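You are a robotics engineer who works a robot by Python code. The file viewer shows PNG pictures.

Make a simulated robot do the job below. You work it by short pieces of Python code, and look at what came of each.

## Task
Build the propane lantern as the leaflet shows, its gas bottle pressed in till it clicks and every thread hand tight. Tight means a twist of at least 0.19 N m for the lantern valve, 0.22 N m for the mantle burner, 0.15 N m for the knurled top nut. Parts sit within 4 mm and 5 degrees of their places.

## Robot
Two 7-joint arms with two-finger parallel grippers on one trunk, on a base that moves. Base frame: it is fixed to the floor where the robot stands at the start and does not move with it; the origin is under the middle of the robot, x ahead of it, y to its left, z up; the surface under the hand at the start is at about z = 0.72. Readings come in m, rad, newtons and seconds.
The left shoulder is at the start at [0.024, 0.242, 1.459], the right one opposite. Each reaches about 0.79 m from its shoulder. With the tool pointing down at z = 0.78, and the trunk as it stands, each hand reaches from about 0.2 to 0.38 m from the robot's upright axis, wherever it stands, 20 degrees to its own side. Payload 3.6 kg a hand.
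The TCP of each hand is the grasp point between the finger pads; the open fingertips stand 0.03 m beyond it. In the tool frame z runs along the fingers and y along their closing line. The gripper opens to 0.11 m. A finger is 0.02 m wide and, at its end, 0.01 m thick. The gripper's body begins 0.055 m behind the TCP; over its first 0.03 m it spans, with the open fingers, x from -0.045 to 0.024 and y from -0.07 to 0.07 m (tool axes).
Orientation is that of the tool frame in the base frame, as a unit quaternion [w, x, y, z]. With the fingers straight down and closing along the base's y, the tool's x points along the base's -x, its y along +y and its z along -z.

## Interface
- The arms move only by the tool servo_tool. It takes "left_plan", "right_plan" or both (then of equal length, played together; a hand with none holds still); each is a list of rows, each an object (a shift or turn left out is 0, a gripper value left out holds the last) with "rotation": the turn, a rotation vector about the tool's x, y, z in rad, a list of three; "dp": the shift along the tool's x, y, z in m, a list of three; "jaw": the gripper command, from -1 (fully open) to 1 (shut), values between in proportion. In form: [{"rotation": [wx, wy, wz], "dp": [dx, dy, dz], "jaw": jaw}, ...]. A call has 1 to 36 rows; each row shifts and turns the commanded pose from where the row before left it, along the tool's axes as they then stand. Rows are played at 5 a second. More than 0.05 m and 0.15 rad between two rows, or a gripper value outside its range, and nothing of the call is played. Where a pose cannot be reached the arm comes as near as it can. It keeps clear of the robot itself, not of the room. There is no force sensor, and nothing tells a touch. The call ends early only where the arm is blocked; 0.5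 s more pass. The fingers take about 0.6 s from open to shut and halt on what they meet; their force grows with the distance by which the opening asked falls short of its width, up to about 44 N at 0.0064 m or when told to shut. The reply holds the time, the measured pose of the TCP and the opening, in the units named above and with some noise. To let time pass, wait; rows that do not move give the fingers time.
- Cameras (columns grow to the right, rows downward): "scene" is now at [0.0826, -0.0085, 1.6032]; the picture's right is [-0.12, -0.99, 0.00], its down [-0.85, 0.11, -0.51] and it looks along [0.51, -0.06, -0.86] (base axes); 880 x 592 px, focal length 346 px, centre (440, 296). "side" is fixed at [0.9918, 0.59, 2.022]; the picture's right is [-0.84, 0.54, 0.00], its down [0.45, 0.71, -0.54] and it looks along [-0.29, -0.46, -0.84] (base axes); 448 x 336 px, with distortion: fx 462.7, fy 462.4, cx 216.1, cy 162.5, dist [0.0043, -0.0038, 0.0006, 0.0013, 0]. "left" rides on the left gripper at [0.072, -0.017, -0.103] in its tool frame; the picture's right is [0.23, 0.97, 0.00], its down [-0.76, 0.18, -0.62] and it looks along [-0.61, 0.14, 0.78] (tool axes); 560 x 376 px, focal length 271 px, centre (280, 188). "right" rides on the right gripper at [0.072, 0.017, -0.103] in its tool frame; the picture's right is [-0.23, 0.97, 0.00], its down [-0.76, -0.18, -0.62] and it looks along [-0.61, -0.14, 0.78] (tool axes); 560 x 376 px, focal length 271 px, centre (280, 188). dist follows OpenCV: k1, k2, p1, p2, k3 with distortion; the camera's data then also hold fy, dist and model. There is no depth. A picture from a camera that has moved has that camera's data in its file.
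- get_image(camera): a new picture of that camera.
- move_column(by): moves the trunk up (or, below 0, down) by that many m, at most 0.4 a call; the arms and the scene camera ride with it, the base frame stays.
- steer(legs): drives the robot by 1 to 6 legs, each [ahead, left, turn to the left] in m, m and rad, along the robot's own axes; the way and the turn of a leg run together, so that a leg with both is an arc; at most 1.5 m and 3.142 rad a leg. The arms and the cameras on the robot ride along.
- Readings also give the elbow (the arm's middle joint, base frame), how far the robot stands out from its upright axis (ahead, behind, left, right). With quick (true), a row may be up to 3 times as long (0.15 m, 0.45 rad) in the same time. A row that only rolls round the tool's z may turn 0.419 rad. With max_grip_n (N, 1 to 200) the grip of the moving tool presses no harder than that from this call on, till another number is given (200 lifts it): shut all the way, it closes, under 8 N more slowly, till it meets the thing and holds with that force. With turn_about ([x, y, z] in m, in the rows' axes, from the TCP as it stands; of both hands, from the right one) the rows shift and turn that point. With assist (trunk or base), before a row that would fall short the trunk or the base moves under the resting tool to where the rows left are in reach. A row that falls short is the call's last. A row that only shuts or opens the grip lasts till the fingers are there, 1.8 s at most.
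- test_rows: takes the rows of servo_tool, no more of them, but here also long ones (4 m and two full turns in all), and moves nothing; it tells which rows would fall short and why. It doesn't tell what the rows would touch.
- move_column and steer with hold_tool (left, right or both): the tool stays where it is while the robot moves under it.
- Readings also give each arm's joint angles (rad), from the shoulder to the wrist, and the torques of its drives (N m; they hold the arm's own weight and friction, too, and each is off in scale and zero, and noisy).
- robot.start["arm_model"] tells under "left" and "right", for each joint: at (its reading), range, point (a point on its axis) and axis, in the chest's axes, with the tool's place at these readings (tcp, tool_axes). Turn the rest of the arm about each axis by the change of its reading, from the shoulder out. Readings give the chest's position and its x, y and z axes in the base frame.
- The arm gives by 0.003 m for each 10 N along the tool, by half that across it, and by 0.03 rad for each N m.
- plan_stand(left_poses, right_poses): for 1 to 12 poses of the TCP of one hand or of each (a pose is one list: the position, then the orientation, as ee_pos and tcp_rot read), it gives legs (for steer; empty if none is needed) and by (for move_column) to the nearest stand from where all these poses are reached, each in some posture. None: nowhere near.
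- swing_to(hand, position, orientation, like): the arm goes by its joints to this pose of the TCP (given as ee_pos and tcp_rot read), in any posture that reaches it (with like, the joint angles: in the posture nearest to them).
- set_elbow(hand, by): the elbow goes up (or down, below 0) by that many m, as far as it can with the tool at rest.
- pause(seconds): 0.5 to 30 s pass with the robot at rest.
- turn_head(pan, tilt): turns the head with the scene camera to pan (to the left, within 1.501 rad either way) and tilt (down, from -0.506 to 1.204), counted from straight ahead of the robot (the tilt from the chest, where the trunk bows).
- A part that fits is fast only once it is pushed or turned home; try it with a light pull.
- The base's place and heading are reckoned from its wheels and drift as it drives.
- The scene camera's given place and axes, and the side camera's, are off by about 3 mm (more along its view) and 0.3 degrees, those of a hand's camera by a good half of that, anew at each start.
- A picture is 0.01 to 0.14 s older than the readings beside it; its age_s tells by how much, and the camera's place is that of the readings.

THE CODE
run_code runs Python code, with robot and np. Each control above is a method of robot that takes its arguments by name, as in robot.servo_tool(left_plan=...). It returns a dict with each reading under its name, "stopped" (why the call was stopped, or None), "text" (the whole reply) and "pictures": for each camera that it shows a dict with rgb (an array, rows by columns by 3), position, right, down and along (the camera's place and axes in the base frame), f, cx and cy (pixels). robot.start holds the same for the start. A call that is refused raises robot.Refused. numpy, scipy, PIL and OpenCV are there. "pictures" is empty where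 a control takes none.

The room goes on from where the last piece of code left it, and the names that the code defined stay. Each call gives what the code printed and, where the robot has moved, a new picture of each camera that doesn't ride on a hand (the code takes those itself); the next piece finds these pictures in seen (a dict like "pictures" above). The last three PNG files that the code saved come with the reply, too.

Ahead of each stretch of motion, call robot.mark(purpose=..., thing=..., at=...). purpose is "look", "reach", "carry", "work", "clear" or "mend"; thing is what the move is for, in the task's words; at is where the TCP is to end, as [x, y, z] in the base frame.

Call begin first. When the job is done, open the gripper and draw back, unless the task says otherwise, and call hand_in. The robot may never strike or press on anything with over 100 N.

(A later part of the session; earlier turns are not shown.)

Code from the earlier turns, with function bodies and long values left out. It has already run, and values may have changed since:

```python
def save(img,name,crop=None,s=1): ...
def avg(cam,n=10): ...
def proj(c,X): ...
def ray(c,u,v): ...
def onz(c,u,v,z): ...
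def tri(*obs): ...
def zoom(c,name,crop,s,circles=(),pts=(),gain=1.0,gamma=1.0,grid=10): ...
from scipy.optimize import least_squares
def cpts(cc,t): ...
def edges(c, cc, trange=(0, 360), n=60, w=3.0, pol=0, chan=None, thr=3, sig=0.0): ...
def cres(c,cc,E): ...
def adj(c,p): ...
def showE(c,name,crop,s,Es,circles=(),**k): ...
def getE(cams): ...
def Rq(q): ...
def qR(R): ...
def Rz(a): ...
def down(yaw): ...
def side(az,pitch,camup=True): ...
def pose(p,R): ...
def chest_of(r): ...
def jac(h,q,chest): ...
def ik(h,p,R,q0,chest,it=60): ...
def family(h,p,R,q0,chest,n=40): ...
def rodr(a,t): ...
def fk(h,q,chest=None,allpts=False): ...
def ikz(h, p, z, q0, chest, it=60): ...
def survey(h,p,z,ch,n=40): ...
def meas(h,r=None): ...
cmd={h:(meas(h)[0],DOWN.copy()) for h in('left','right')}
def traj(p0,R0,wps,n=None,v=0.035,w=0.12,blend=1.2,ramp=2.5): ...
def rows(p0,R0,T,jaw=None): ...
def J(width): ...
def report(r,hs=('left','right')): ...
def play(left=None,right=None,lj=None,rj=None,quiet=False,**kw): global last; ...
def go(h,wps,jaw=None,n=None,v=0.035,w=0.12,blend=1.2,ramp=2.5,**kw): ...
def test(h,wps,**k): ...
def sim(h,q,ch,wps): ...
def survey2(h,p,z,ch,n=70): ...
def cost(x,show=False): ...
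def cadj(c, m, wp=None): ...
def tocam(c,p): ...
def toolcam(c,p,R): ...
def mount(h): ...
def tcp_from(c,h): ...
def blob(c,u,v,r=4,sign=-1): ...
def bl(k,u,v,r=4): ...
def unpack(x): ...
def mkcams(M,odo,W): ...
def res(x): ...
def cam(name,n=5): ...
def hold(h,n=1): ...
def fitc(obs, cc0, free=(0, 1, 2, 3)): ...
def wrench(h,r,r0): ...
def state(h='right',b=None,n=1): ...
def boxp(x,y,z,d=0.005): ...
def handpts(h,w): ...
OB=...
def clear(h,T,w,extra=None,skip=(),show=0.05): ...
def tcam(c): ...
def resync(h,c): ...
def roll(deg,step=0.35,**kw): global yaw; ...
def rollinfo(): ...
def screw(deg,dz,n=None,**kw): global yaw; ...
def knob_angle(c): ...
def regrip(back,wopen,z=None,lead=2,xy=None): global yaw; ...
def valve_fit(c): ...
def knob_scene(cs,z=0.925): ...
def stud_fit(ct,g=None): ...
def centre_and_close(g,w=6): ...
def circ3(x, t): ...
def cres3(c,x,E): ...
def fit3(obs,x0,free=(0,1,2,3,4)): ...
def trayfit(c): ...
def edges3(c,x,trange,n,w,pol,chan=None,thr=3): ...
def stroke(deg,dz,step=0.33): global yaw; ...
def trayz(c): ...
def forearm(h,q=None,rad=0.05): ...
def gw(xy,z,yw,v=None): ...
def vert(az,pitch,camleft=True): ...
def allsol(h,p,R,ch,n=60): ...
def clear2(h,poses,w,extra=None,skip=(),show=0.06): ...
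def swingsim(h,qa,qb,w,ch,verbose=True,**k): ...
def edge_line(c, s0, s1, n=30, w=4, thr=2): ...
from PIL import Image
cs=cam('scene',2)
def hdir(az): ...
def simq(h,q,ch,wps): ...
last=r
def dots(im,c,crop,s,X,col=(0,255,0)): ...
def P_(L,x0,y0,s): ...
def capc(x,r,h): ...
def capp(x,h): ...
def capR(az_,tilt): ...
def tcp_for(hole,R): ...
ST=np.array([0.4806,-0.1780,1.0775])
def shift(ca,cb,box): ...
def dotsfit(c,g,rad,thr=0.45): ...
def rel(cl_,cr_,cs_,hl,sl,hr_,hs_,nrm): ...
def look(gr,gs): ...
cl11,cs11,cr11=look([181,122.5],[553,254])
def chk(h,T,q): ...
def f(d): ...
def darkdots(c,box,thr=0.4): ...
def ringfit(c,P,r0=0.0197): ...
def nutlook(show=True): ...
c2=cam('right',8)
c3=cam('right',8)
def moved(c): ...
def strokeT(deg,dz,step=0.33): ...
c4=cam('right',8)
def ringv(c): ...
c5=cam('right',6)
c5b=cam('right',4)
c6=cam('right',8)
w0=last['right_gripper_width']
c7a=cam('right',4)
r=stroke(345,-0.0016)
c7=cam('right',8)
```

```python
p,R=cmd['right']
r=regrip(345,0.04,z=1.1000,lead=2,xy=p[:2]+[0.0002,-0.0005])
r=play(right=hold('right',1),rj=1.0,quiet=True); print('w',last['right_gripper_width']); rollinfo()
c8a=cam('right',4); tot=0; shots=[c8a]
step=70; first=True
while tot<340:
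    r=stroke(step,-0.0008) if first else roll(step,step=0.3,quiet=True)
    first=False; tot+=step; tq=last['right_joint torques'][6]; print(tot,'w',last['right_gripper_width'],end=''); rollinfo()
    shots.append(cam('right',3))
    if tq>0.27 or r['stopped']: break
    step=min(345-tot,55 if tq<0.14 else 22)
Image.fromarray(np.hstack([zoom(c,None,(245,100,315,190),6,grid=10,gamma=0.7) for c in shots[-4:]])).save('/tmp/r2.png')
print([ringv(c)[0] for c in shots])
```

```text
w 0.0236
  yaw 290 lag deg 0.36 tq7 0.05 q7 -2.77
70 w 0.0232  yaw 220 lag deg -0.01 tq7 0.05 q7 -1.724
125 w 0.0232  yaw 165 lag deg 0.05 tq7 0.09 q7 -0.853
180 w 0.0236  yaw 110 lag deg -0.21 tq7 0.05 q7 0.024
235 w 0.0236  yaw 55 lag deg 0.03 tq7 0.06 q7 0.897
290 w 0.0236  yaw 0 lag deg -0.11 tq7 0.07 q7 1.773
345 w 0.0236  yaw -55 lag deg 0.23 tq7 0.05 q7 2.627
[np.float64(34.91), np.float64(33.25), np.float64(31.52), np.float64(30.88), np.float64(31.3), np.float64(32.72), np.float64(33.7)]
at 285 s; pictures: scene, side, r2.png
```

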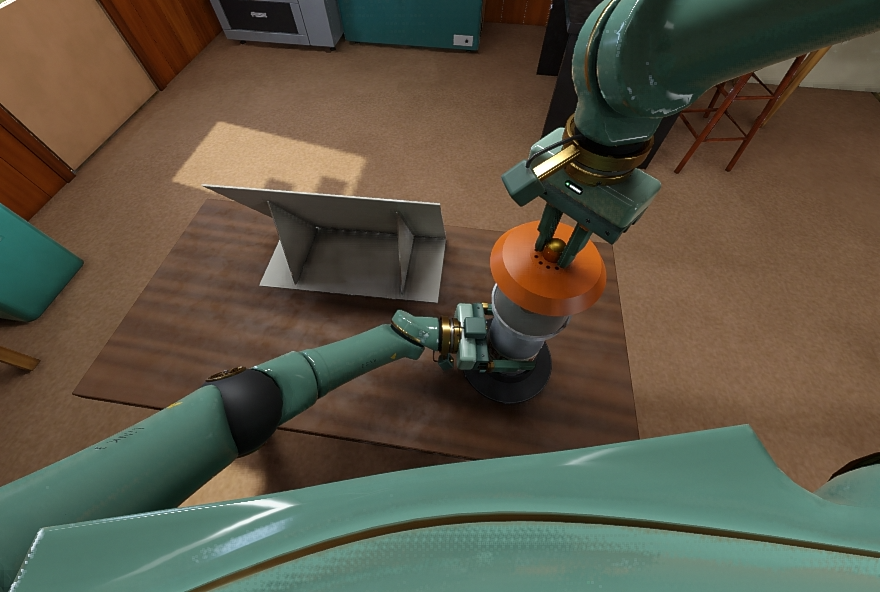

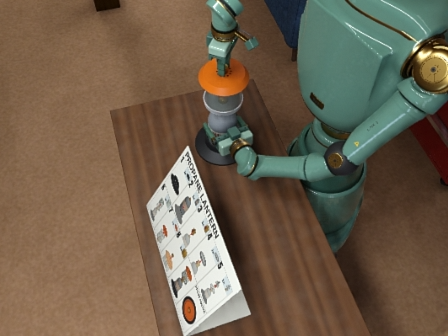

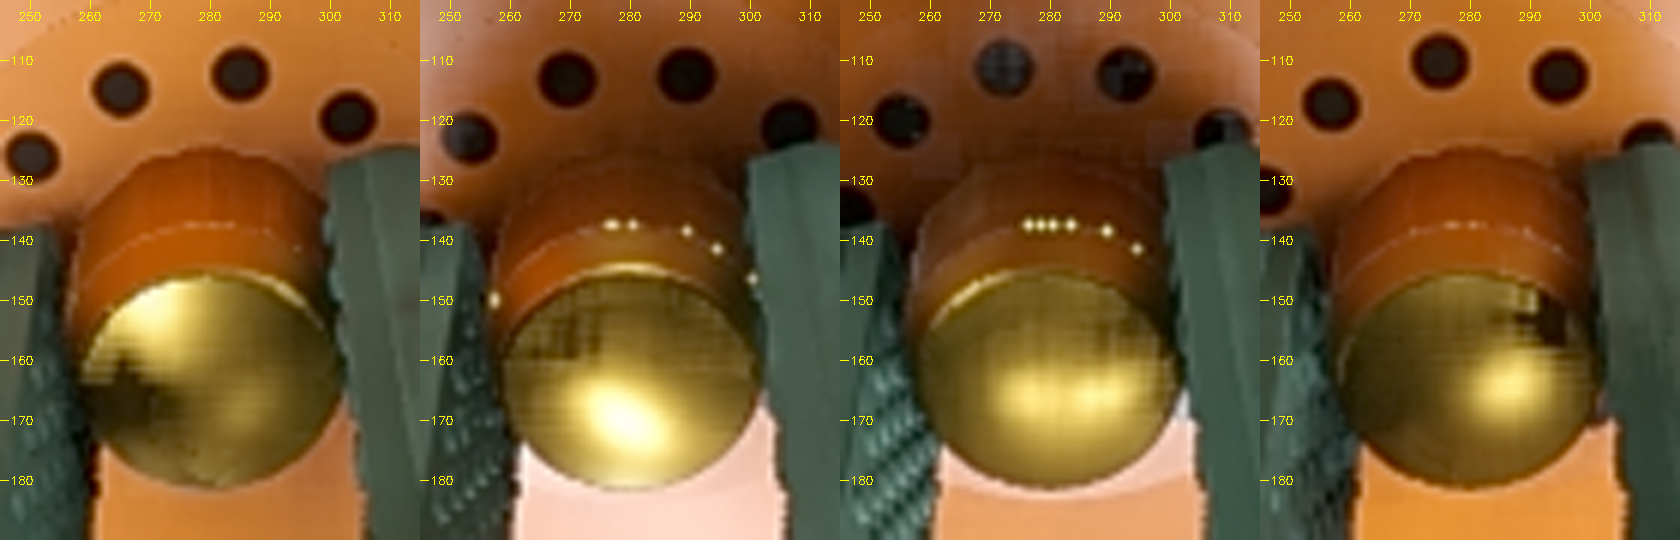

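```python
r=regrip(240,0.04,z=1.0998,lead=2)
r=play(right=hold('right',1),rj=1.0,quiet=True); print('w',last['right_gripper_width']); rollinfo()
c9a=cam('right',4); tot=0; shots=[c9a]
step=55; first=True
while tot<238:
    r=stroke(step,-0.0005) if first else roll(step,step=0.3,quiet=True)
    first=False; tot+=step; tq=last['right_joint torques'][6]; print(tot,'w',last['right_gripper_width'],end=''); rollinfo()
    shots.append(cam('right',3))
    if tq>0.27 or r['stopped']: break
    step=min(240-tot,55 if tq<0.125 else 25)
Image.fromarray(np.hstack([zoom(c,None,(245,100,315,190),6,grid=10,gamma=0.7) for c in shots[-4:]])).save('/tmp/r2.png')
print([ringv(c)[0] for c in shots])
```

```text
w 0.0234
  yaw 185 lag deg 0.16 tq7 0.08 q7 -1.173
55 w 0.0234  yaw 130 lag deg -0.05 tq7 0.14 q7 -0.302
80 w 0.0229  yaw 105 lag deg 0.21 tq7 0.18 q7 0.099
105 w 0.0241  yaw 80 lag deg 0.18 tq7 0.23 q7 0.501
130 w 0.0226  yaw 55 lag deg 0.18 tq7 0.29 q7 0.901
[np.float64(30.35), np.float64(28.75), np.float64(28.59), np.float64(28.41), np.float64(28.48)]
at 294 s; pictures: scene, side, r2.png
```

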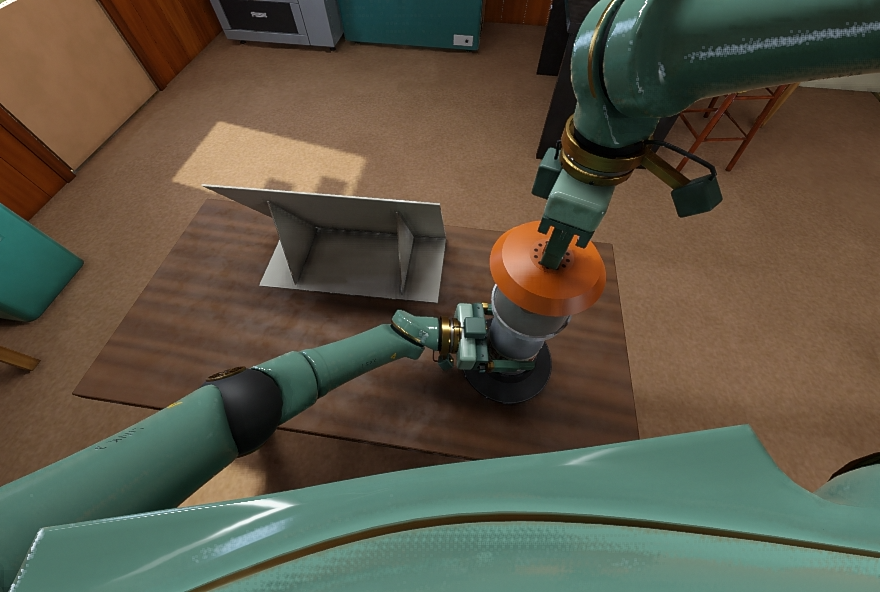

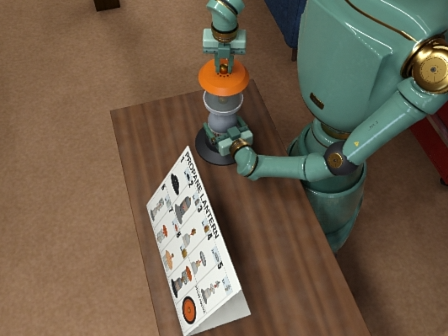

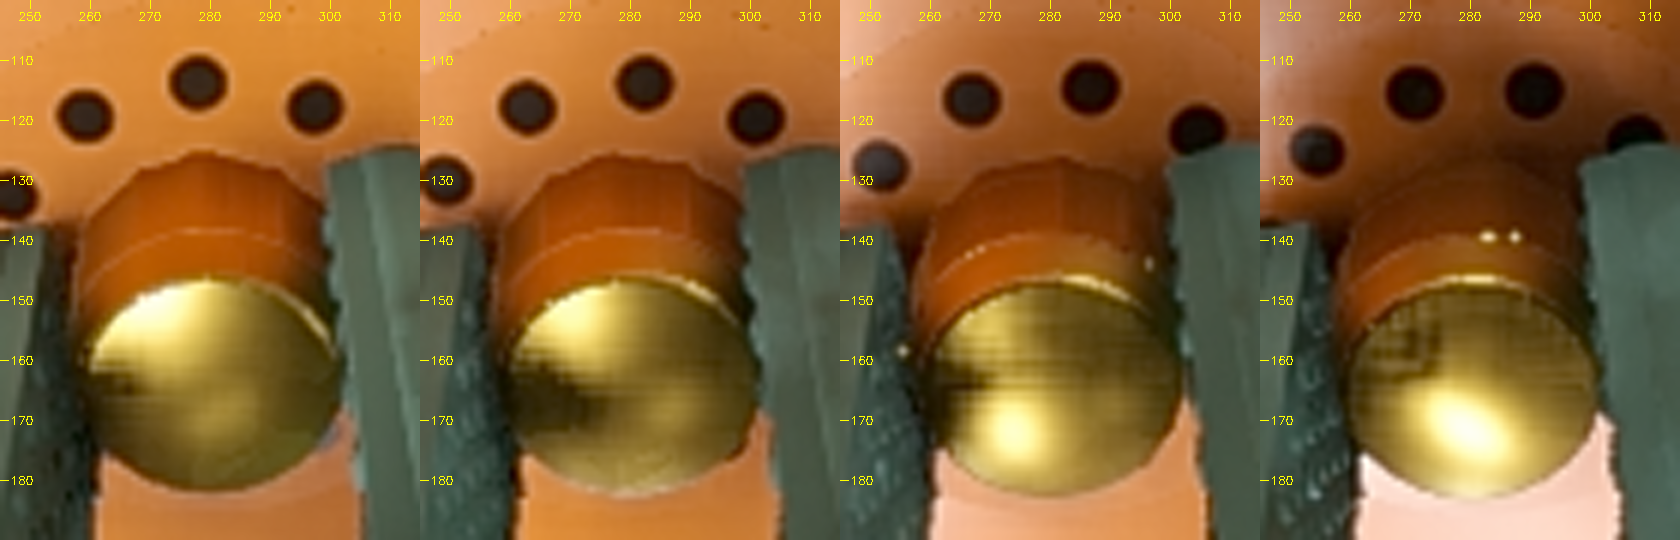

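```python
r=play(right=hold('right',1),rj=1.0,quiet=True,max_grip_n=42); print('w',last['right_gripper_width']); rollinfo()
shots=[cam('right',6)]
for step in(15,15):
    r=roll(step,step=0.14,quiet=True); print('w',last['right_gripper_width'],end=''); rollinfo(); shots.append(cam('right',6))
Image.fromarray(np.hstack([zoom(c,None,(245,100,315,190),8,grid=10,gamma=0.5) for c in shots])).save('/tmp/r2.png')
print([ringv(c)[0] for c in shots]); report(last,['left','right'])
```

```text
w 0.0225
  yaw 55 lag deg 0.18 tq7 0.04 q7 0.901
w 0.0232  yaw 40 lag deg 0.6 tq7 0.36 q7 1.133
w 0.0238  yaw 25 lag deg 0.54 tq7 0.42 q7 1.365
[np.float64(28.5), np.float64(27.66), np.float64(28.75)]
t 296.1 stopped None
  left [ 0.48   -0.1737  0.8261] err mm [-1.  -0.6 -0.4] rot deg [ 0.02 -0.06 -0.49] w 0.0953
    q [0.716, -0.03, -1.454, 0.789, -0.628, 0.899, 0.661] tq [10.6, -3.97, 3.66, 4.15, 0.65, 0.5, 0.18] el [0.3556, 0.2058, 1.0099]
  right [ 0.4796 -0.1781  1.1011] err mm [ 1.  -1.   1.8] rot deg [-0.05  0.22  0.54] w 0.0238
    q [2.124, 0.791, -1.988, 2.232, 2.251, -1.573, 1.365] tq [13.91, -1.44, 6.45, -2.28, -0.08, 0.0, 0.42] el [0.3912, -0.4419, 1.3506]
at 296 s; pictures: scene, side, r2.png
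```

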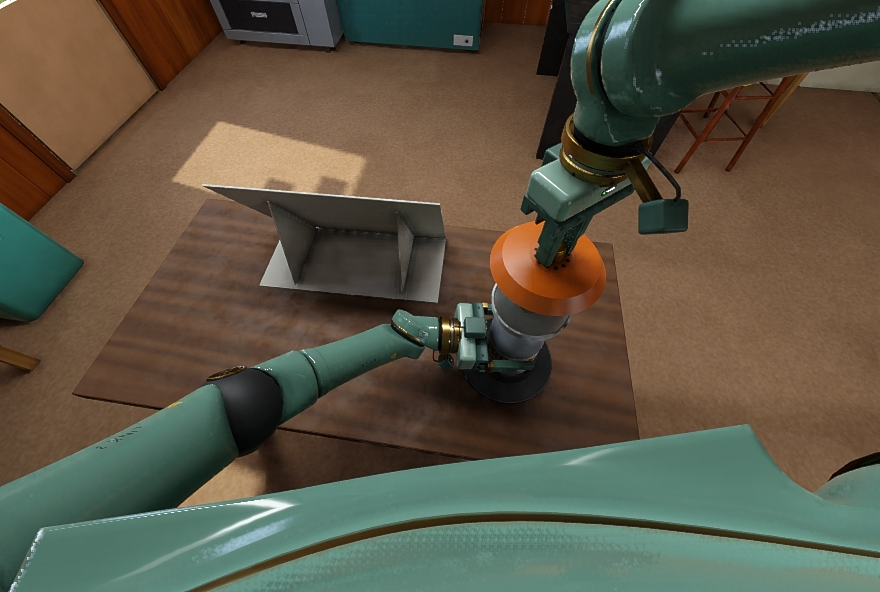

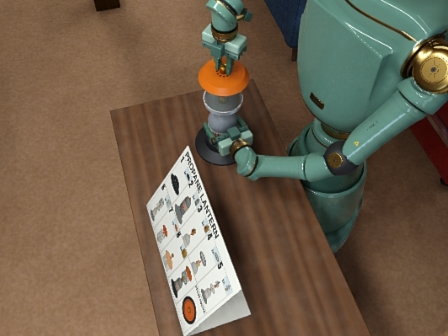

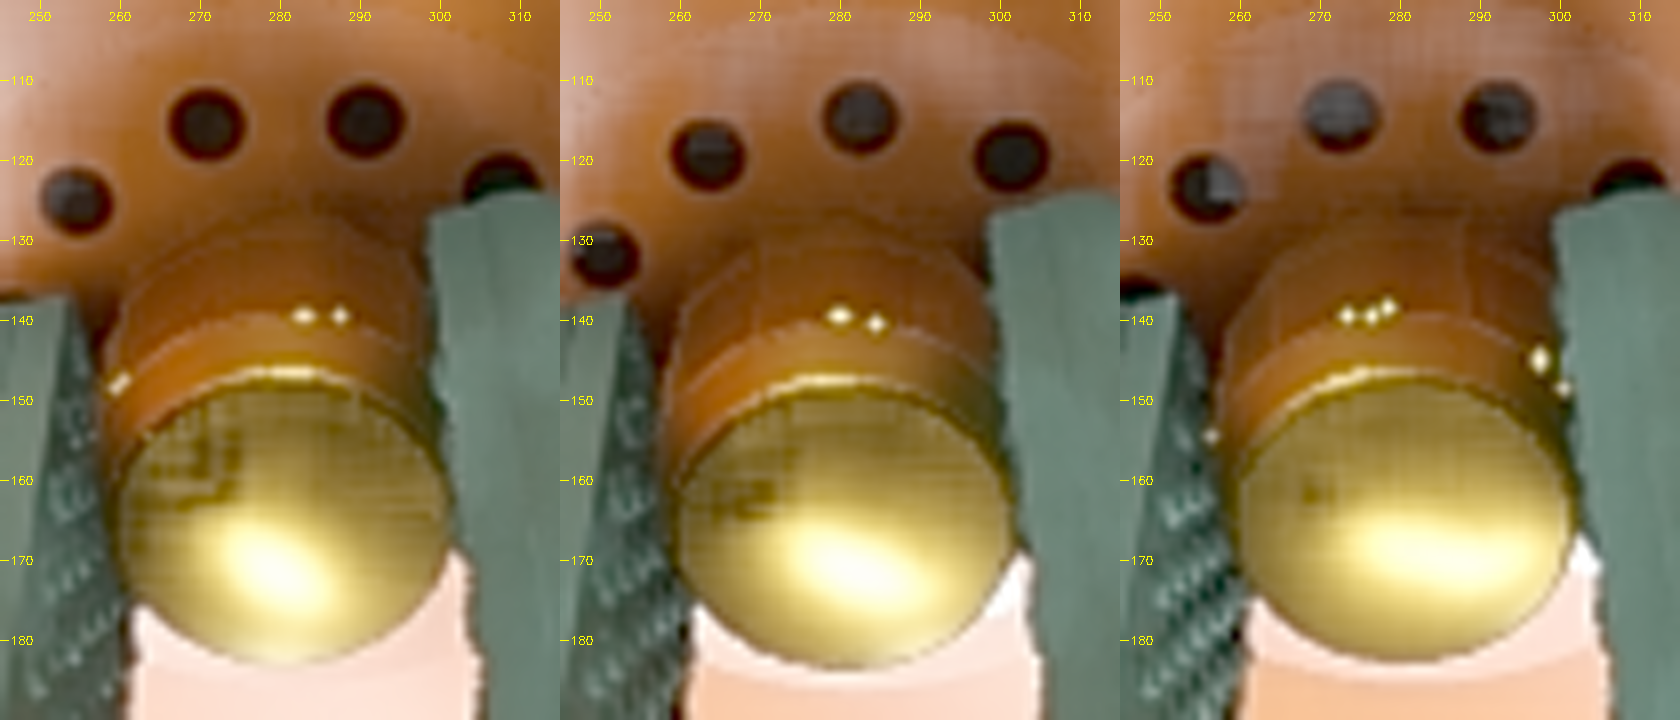

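```python
p,R=cmd['right']; pl,Rl=cmd['left']
pr_end=np.array([0.475,-0.34,1.17]); pl_end=pl-0.17*Rl[:,2]+[0,0,0.02]
TR=hold('right',2)+traj(p,R,[(p+[0,0,0.045],R,0.015),(pr_end,R)],v=0.035,blend=0.9)
TL=hold('left',5)+traj(pl,Rl,[(pl-0.09*Rl[:,2],Rl,0.02),(pl_end,Rl)],v=0.03,blend=0.9)
n=max(len(TR),len(TL)); TR+=[TR[-1]]*(n-len(TR)); TL+=[TL[-1]]*(n-len(TL))
OB['cap']=[(ST[0],ST[1],1.044,1.054,0.073),(ST[0],ST[1],1.044,1.067,0.066),(ST[0],ST[1],1.06,1.088,0.0125)]
clear('right',TR,0.06); clear('left',TL,0.11)
tx=robot.test_rows(left_plan=rows(*cmd['left'],TL),right_plan=rows(*cmd['right'],TR))['text']; print(tx[:300])
if tx.startswith('every'):
    robot.mark(purpose='clear',thing='propane lantern',at=[float(x) for x in pr_end])
    r=play(left=TL,right=TR,lj={2:-1.0},rj={0:J(0.06),7:-1.0})
    cf=cam('scene',8); lf=cam('left',8); rf=cam('right',8)
    zoom(cf,'/tmp/s2.png',(440,200,630,420),5,grid=20,gamma=0.8)
    zoom(lf,'/tmp/l1.png',(0,0,560,376),2,grid=50,gamma=0.8)
    zoom(rf,'/tmp/r2.png',(0,0,560,376),2,grid=50,gamma=0.8)
```

```text
right 15 rows; clearance {'burner': (0.0192, 1), 'glass': (0.0133, 0), 'cap': (0.0023, 0)}
left 15 rows; clearance {'table': (0.0188, 4), 'foot': (0.0143, 0), 'bottle': (0.0051, 7), 'valve': (0.0333, 0)}
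every row is in reach
t 299.8 stopped None
  left [ 0.4972 -0.004   0.8647] err mm [-1.5  0.9  0.4] rot deg [0.03 0.02 0.09] w 0.1101
    q [0.754, 0.504, -1.436, 1.299, -0.618, 0.937, 0.735] tq [11.05, 0.85, 5.47, 3.91, 0.7, 0.79, -0.01] el [0.352, 0.3666, 1.0331]
  right [ 0.4774 -0.3402  1.1724] err mm [ 2.4 -0.2  2.4] rot deg [-0.19  0.31 -0.04] w 0.1097
    q [2.393, 1.283, -2.039, 2.155, 2.557, -2.054, 1.094] tq [9.28, -5.56, 6.64, -1.41, -0.04, -0.06, 0.08] el [0.2659, -0.5339, 1.3239]
at 300 s; pictures: scene, side, s2.png, l1.png, r2.png
```

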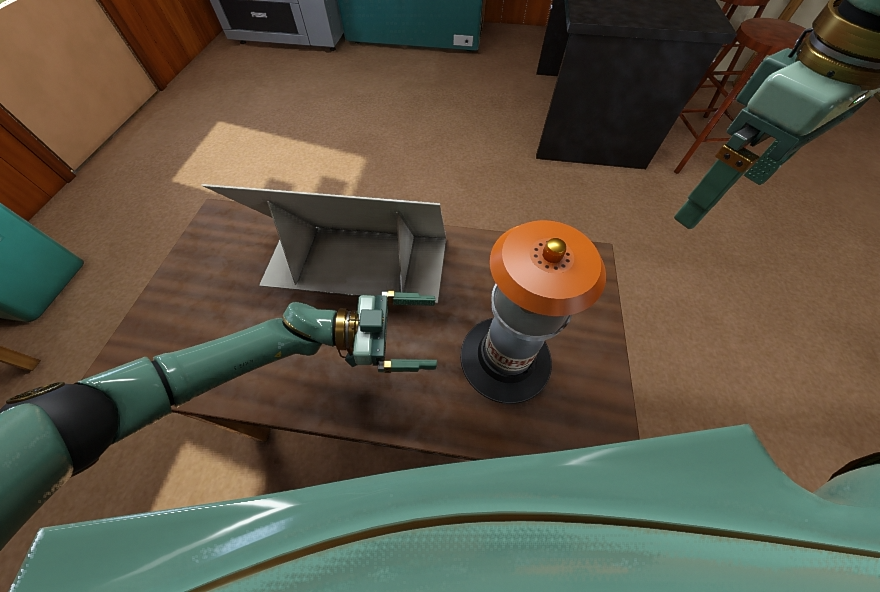

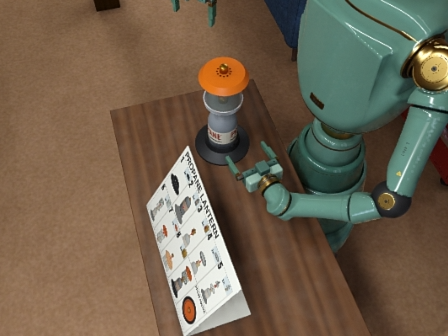

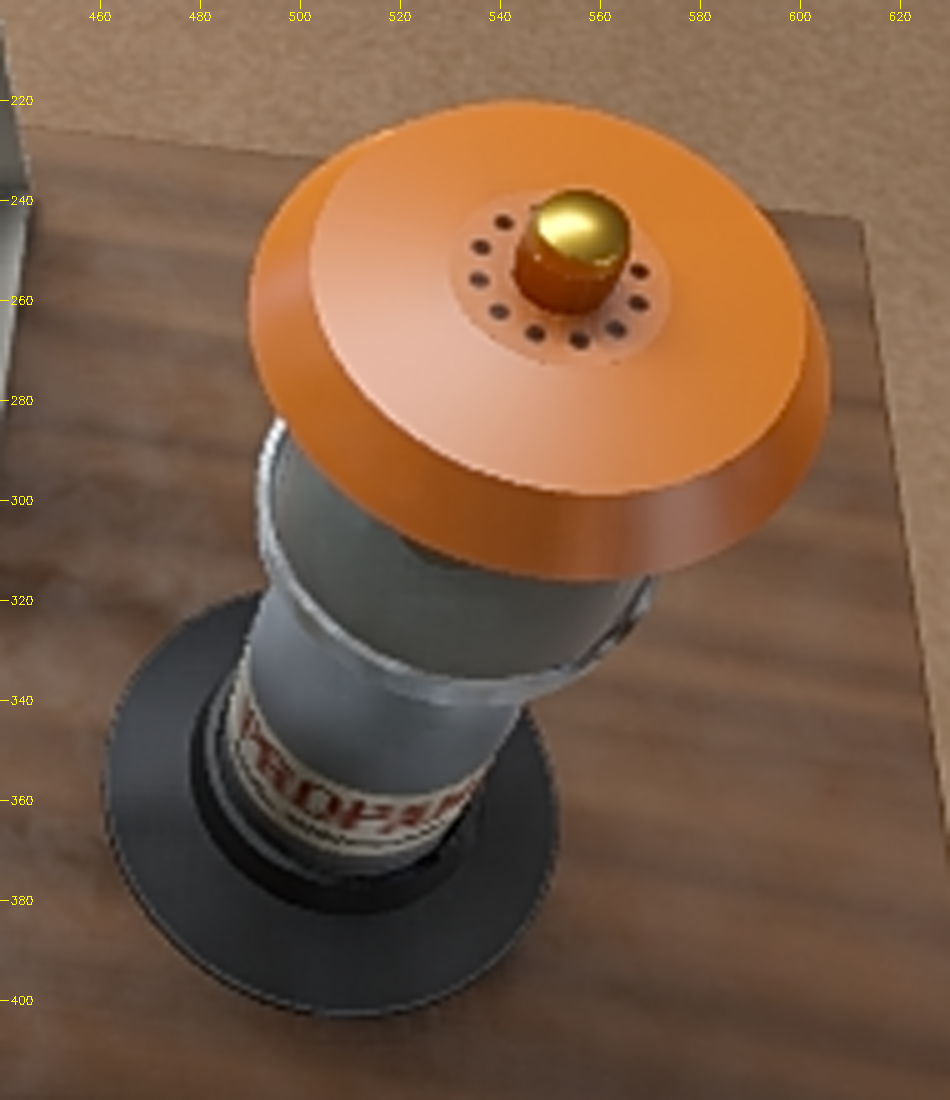

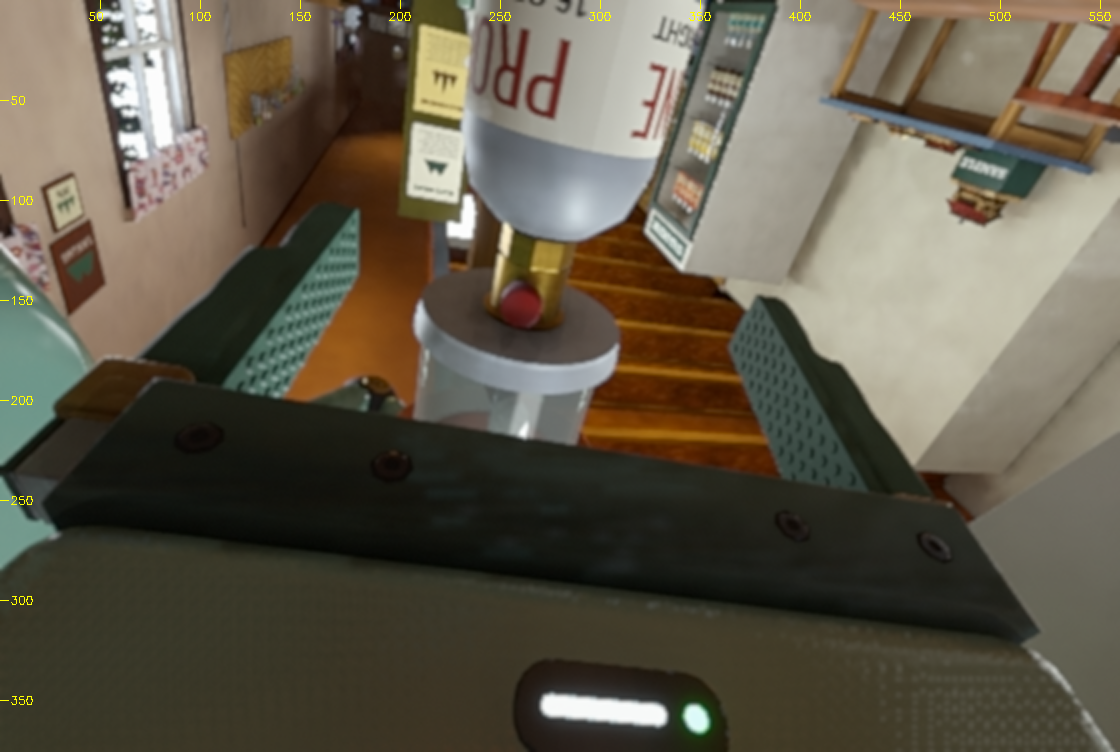

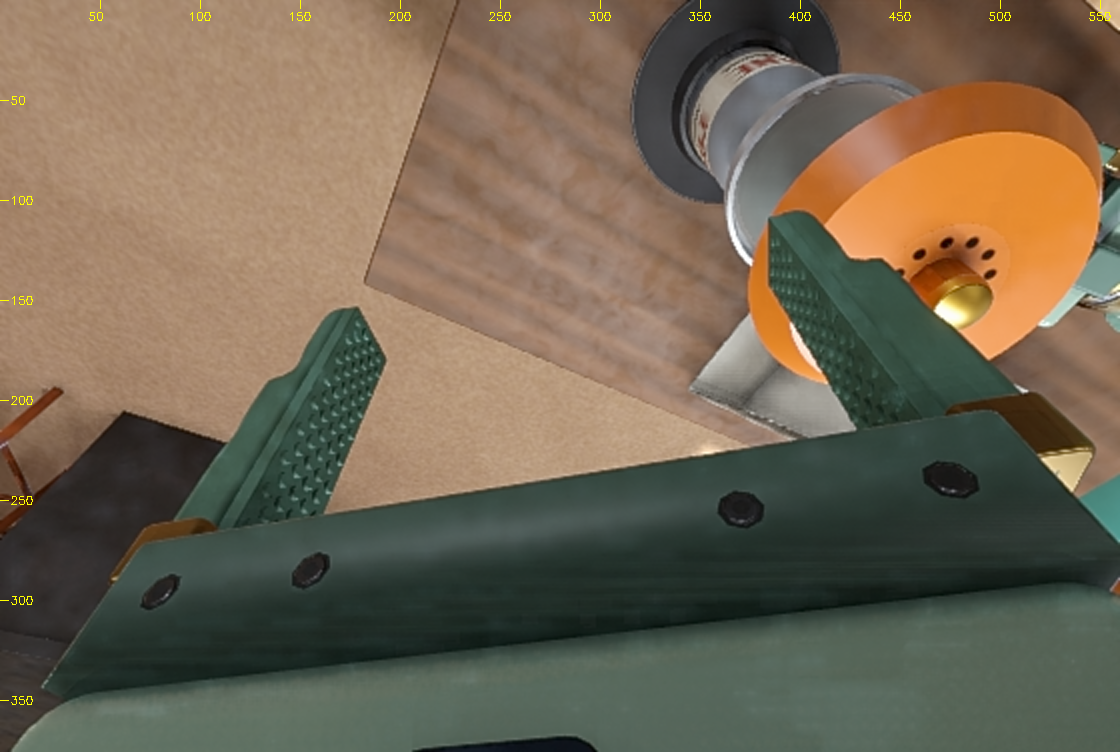

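```python
x0=np.array([0.4816,-0.1772,1.0633,0,0,0.0603])
E=edges3(cf,x0,(0,360),90,2.5,0,None,1.5); xx=fit3([(cf,E)],x0); print('cap',xx,np.degrees(xx[0][3:5]))
x0=np.array([0.4805,-0.1775,0.7215,0,0,0.0945]); E=edges3(cf,x0,(60,300),60,2.5,1,None,1.5); print('foot',fit3([(cf,E)],x0,(0,1,5)))
print('since cap was set: label',shift(cs11,cf,(480,345,545,380)),'tray',shift(cs11,cf,(495,318,570,345)),'cap',shift(cs11,cf,(490,275,610,318)),'leaflet',shift(cs,cf,(205,180,445,285)))
G=[(ST[0],ST[1],0.9385,0.058),(ST[0],ST[1],0.9555,0.061),(ST[0],ST[1],0.975,0.0538),(ST[0],ST[1],0.85,0.0486)]
zoom(lf,'/tmp/l1.png',(190,60,340,225),6,G,grid=20,gamma=0.8)
df=cam('side',10); zoom(df,'/tmp/d2.png',(180,50,270,170),8,[(ST[0],ST[1],0.7215,0.0945),(ST[0],ST[1],0.9555,0.061),(ST[0],ST[1],1.045,0.0728)],grid=20,gamma=0.8)
```

```text
cap (array([ 0.4815, -0.1774,  1.0635,  0.0002, -0.0007,  0.0603]), 0.08, 88) [ 0.0127 -0.0387]
foot (array([ 0.4831, -0.1772,  0.7215,  0.    ,  0.    ,  0.0946]), 0.67, 57)
since cap was set: label (array([ 0.18, -0.19], dtype=float32), 0.975) tray (array([ 0.94, -0.7 ], dtype=float32), 0.772) cap (array([-1.1, -0.2], dtype=float32), 0.757) leaflet (array([-0.05, -0.15], dtype=float32), 0.996)
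at 300 s; pictures: l1.png, d2.png
```

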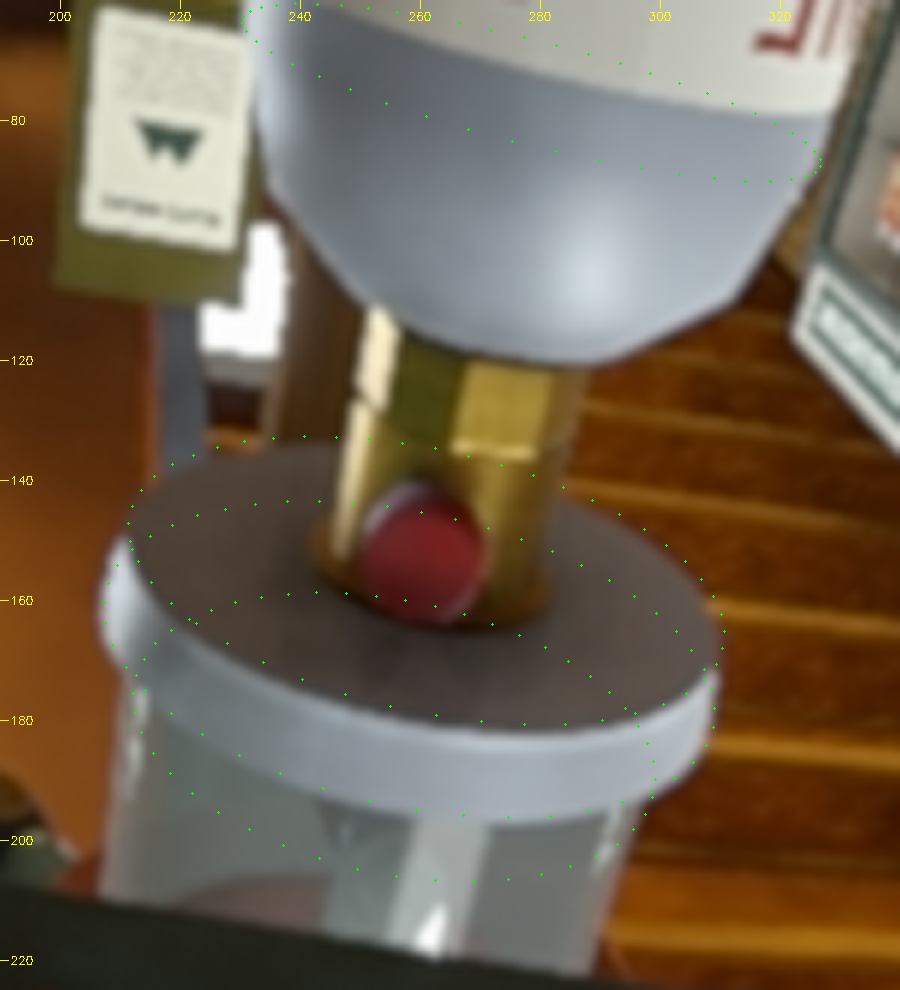

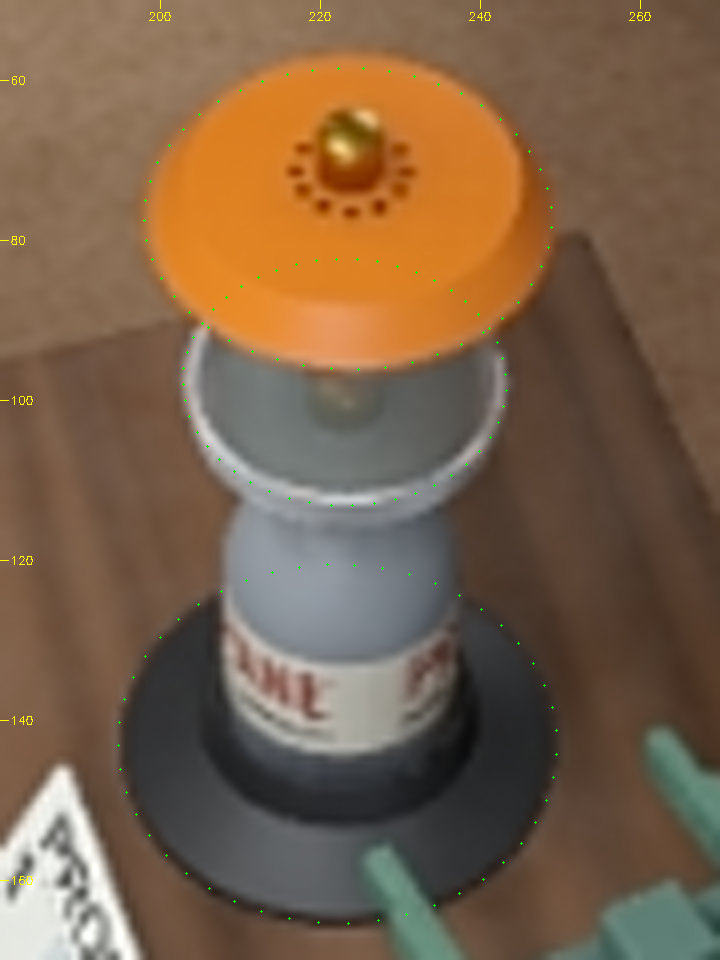

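Request:
hand_in()

```text
Handed in.
```

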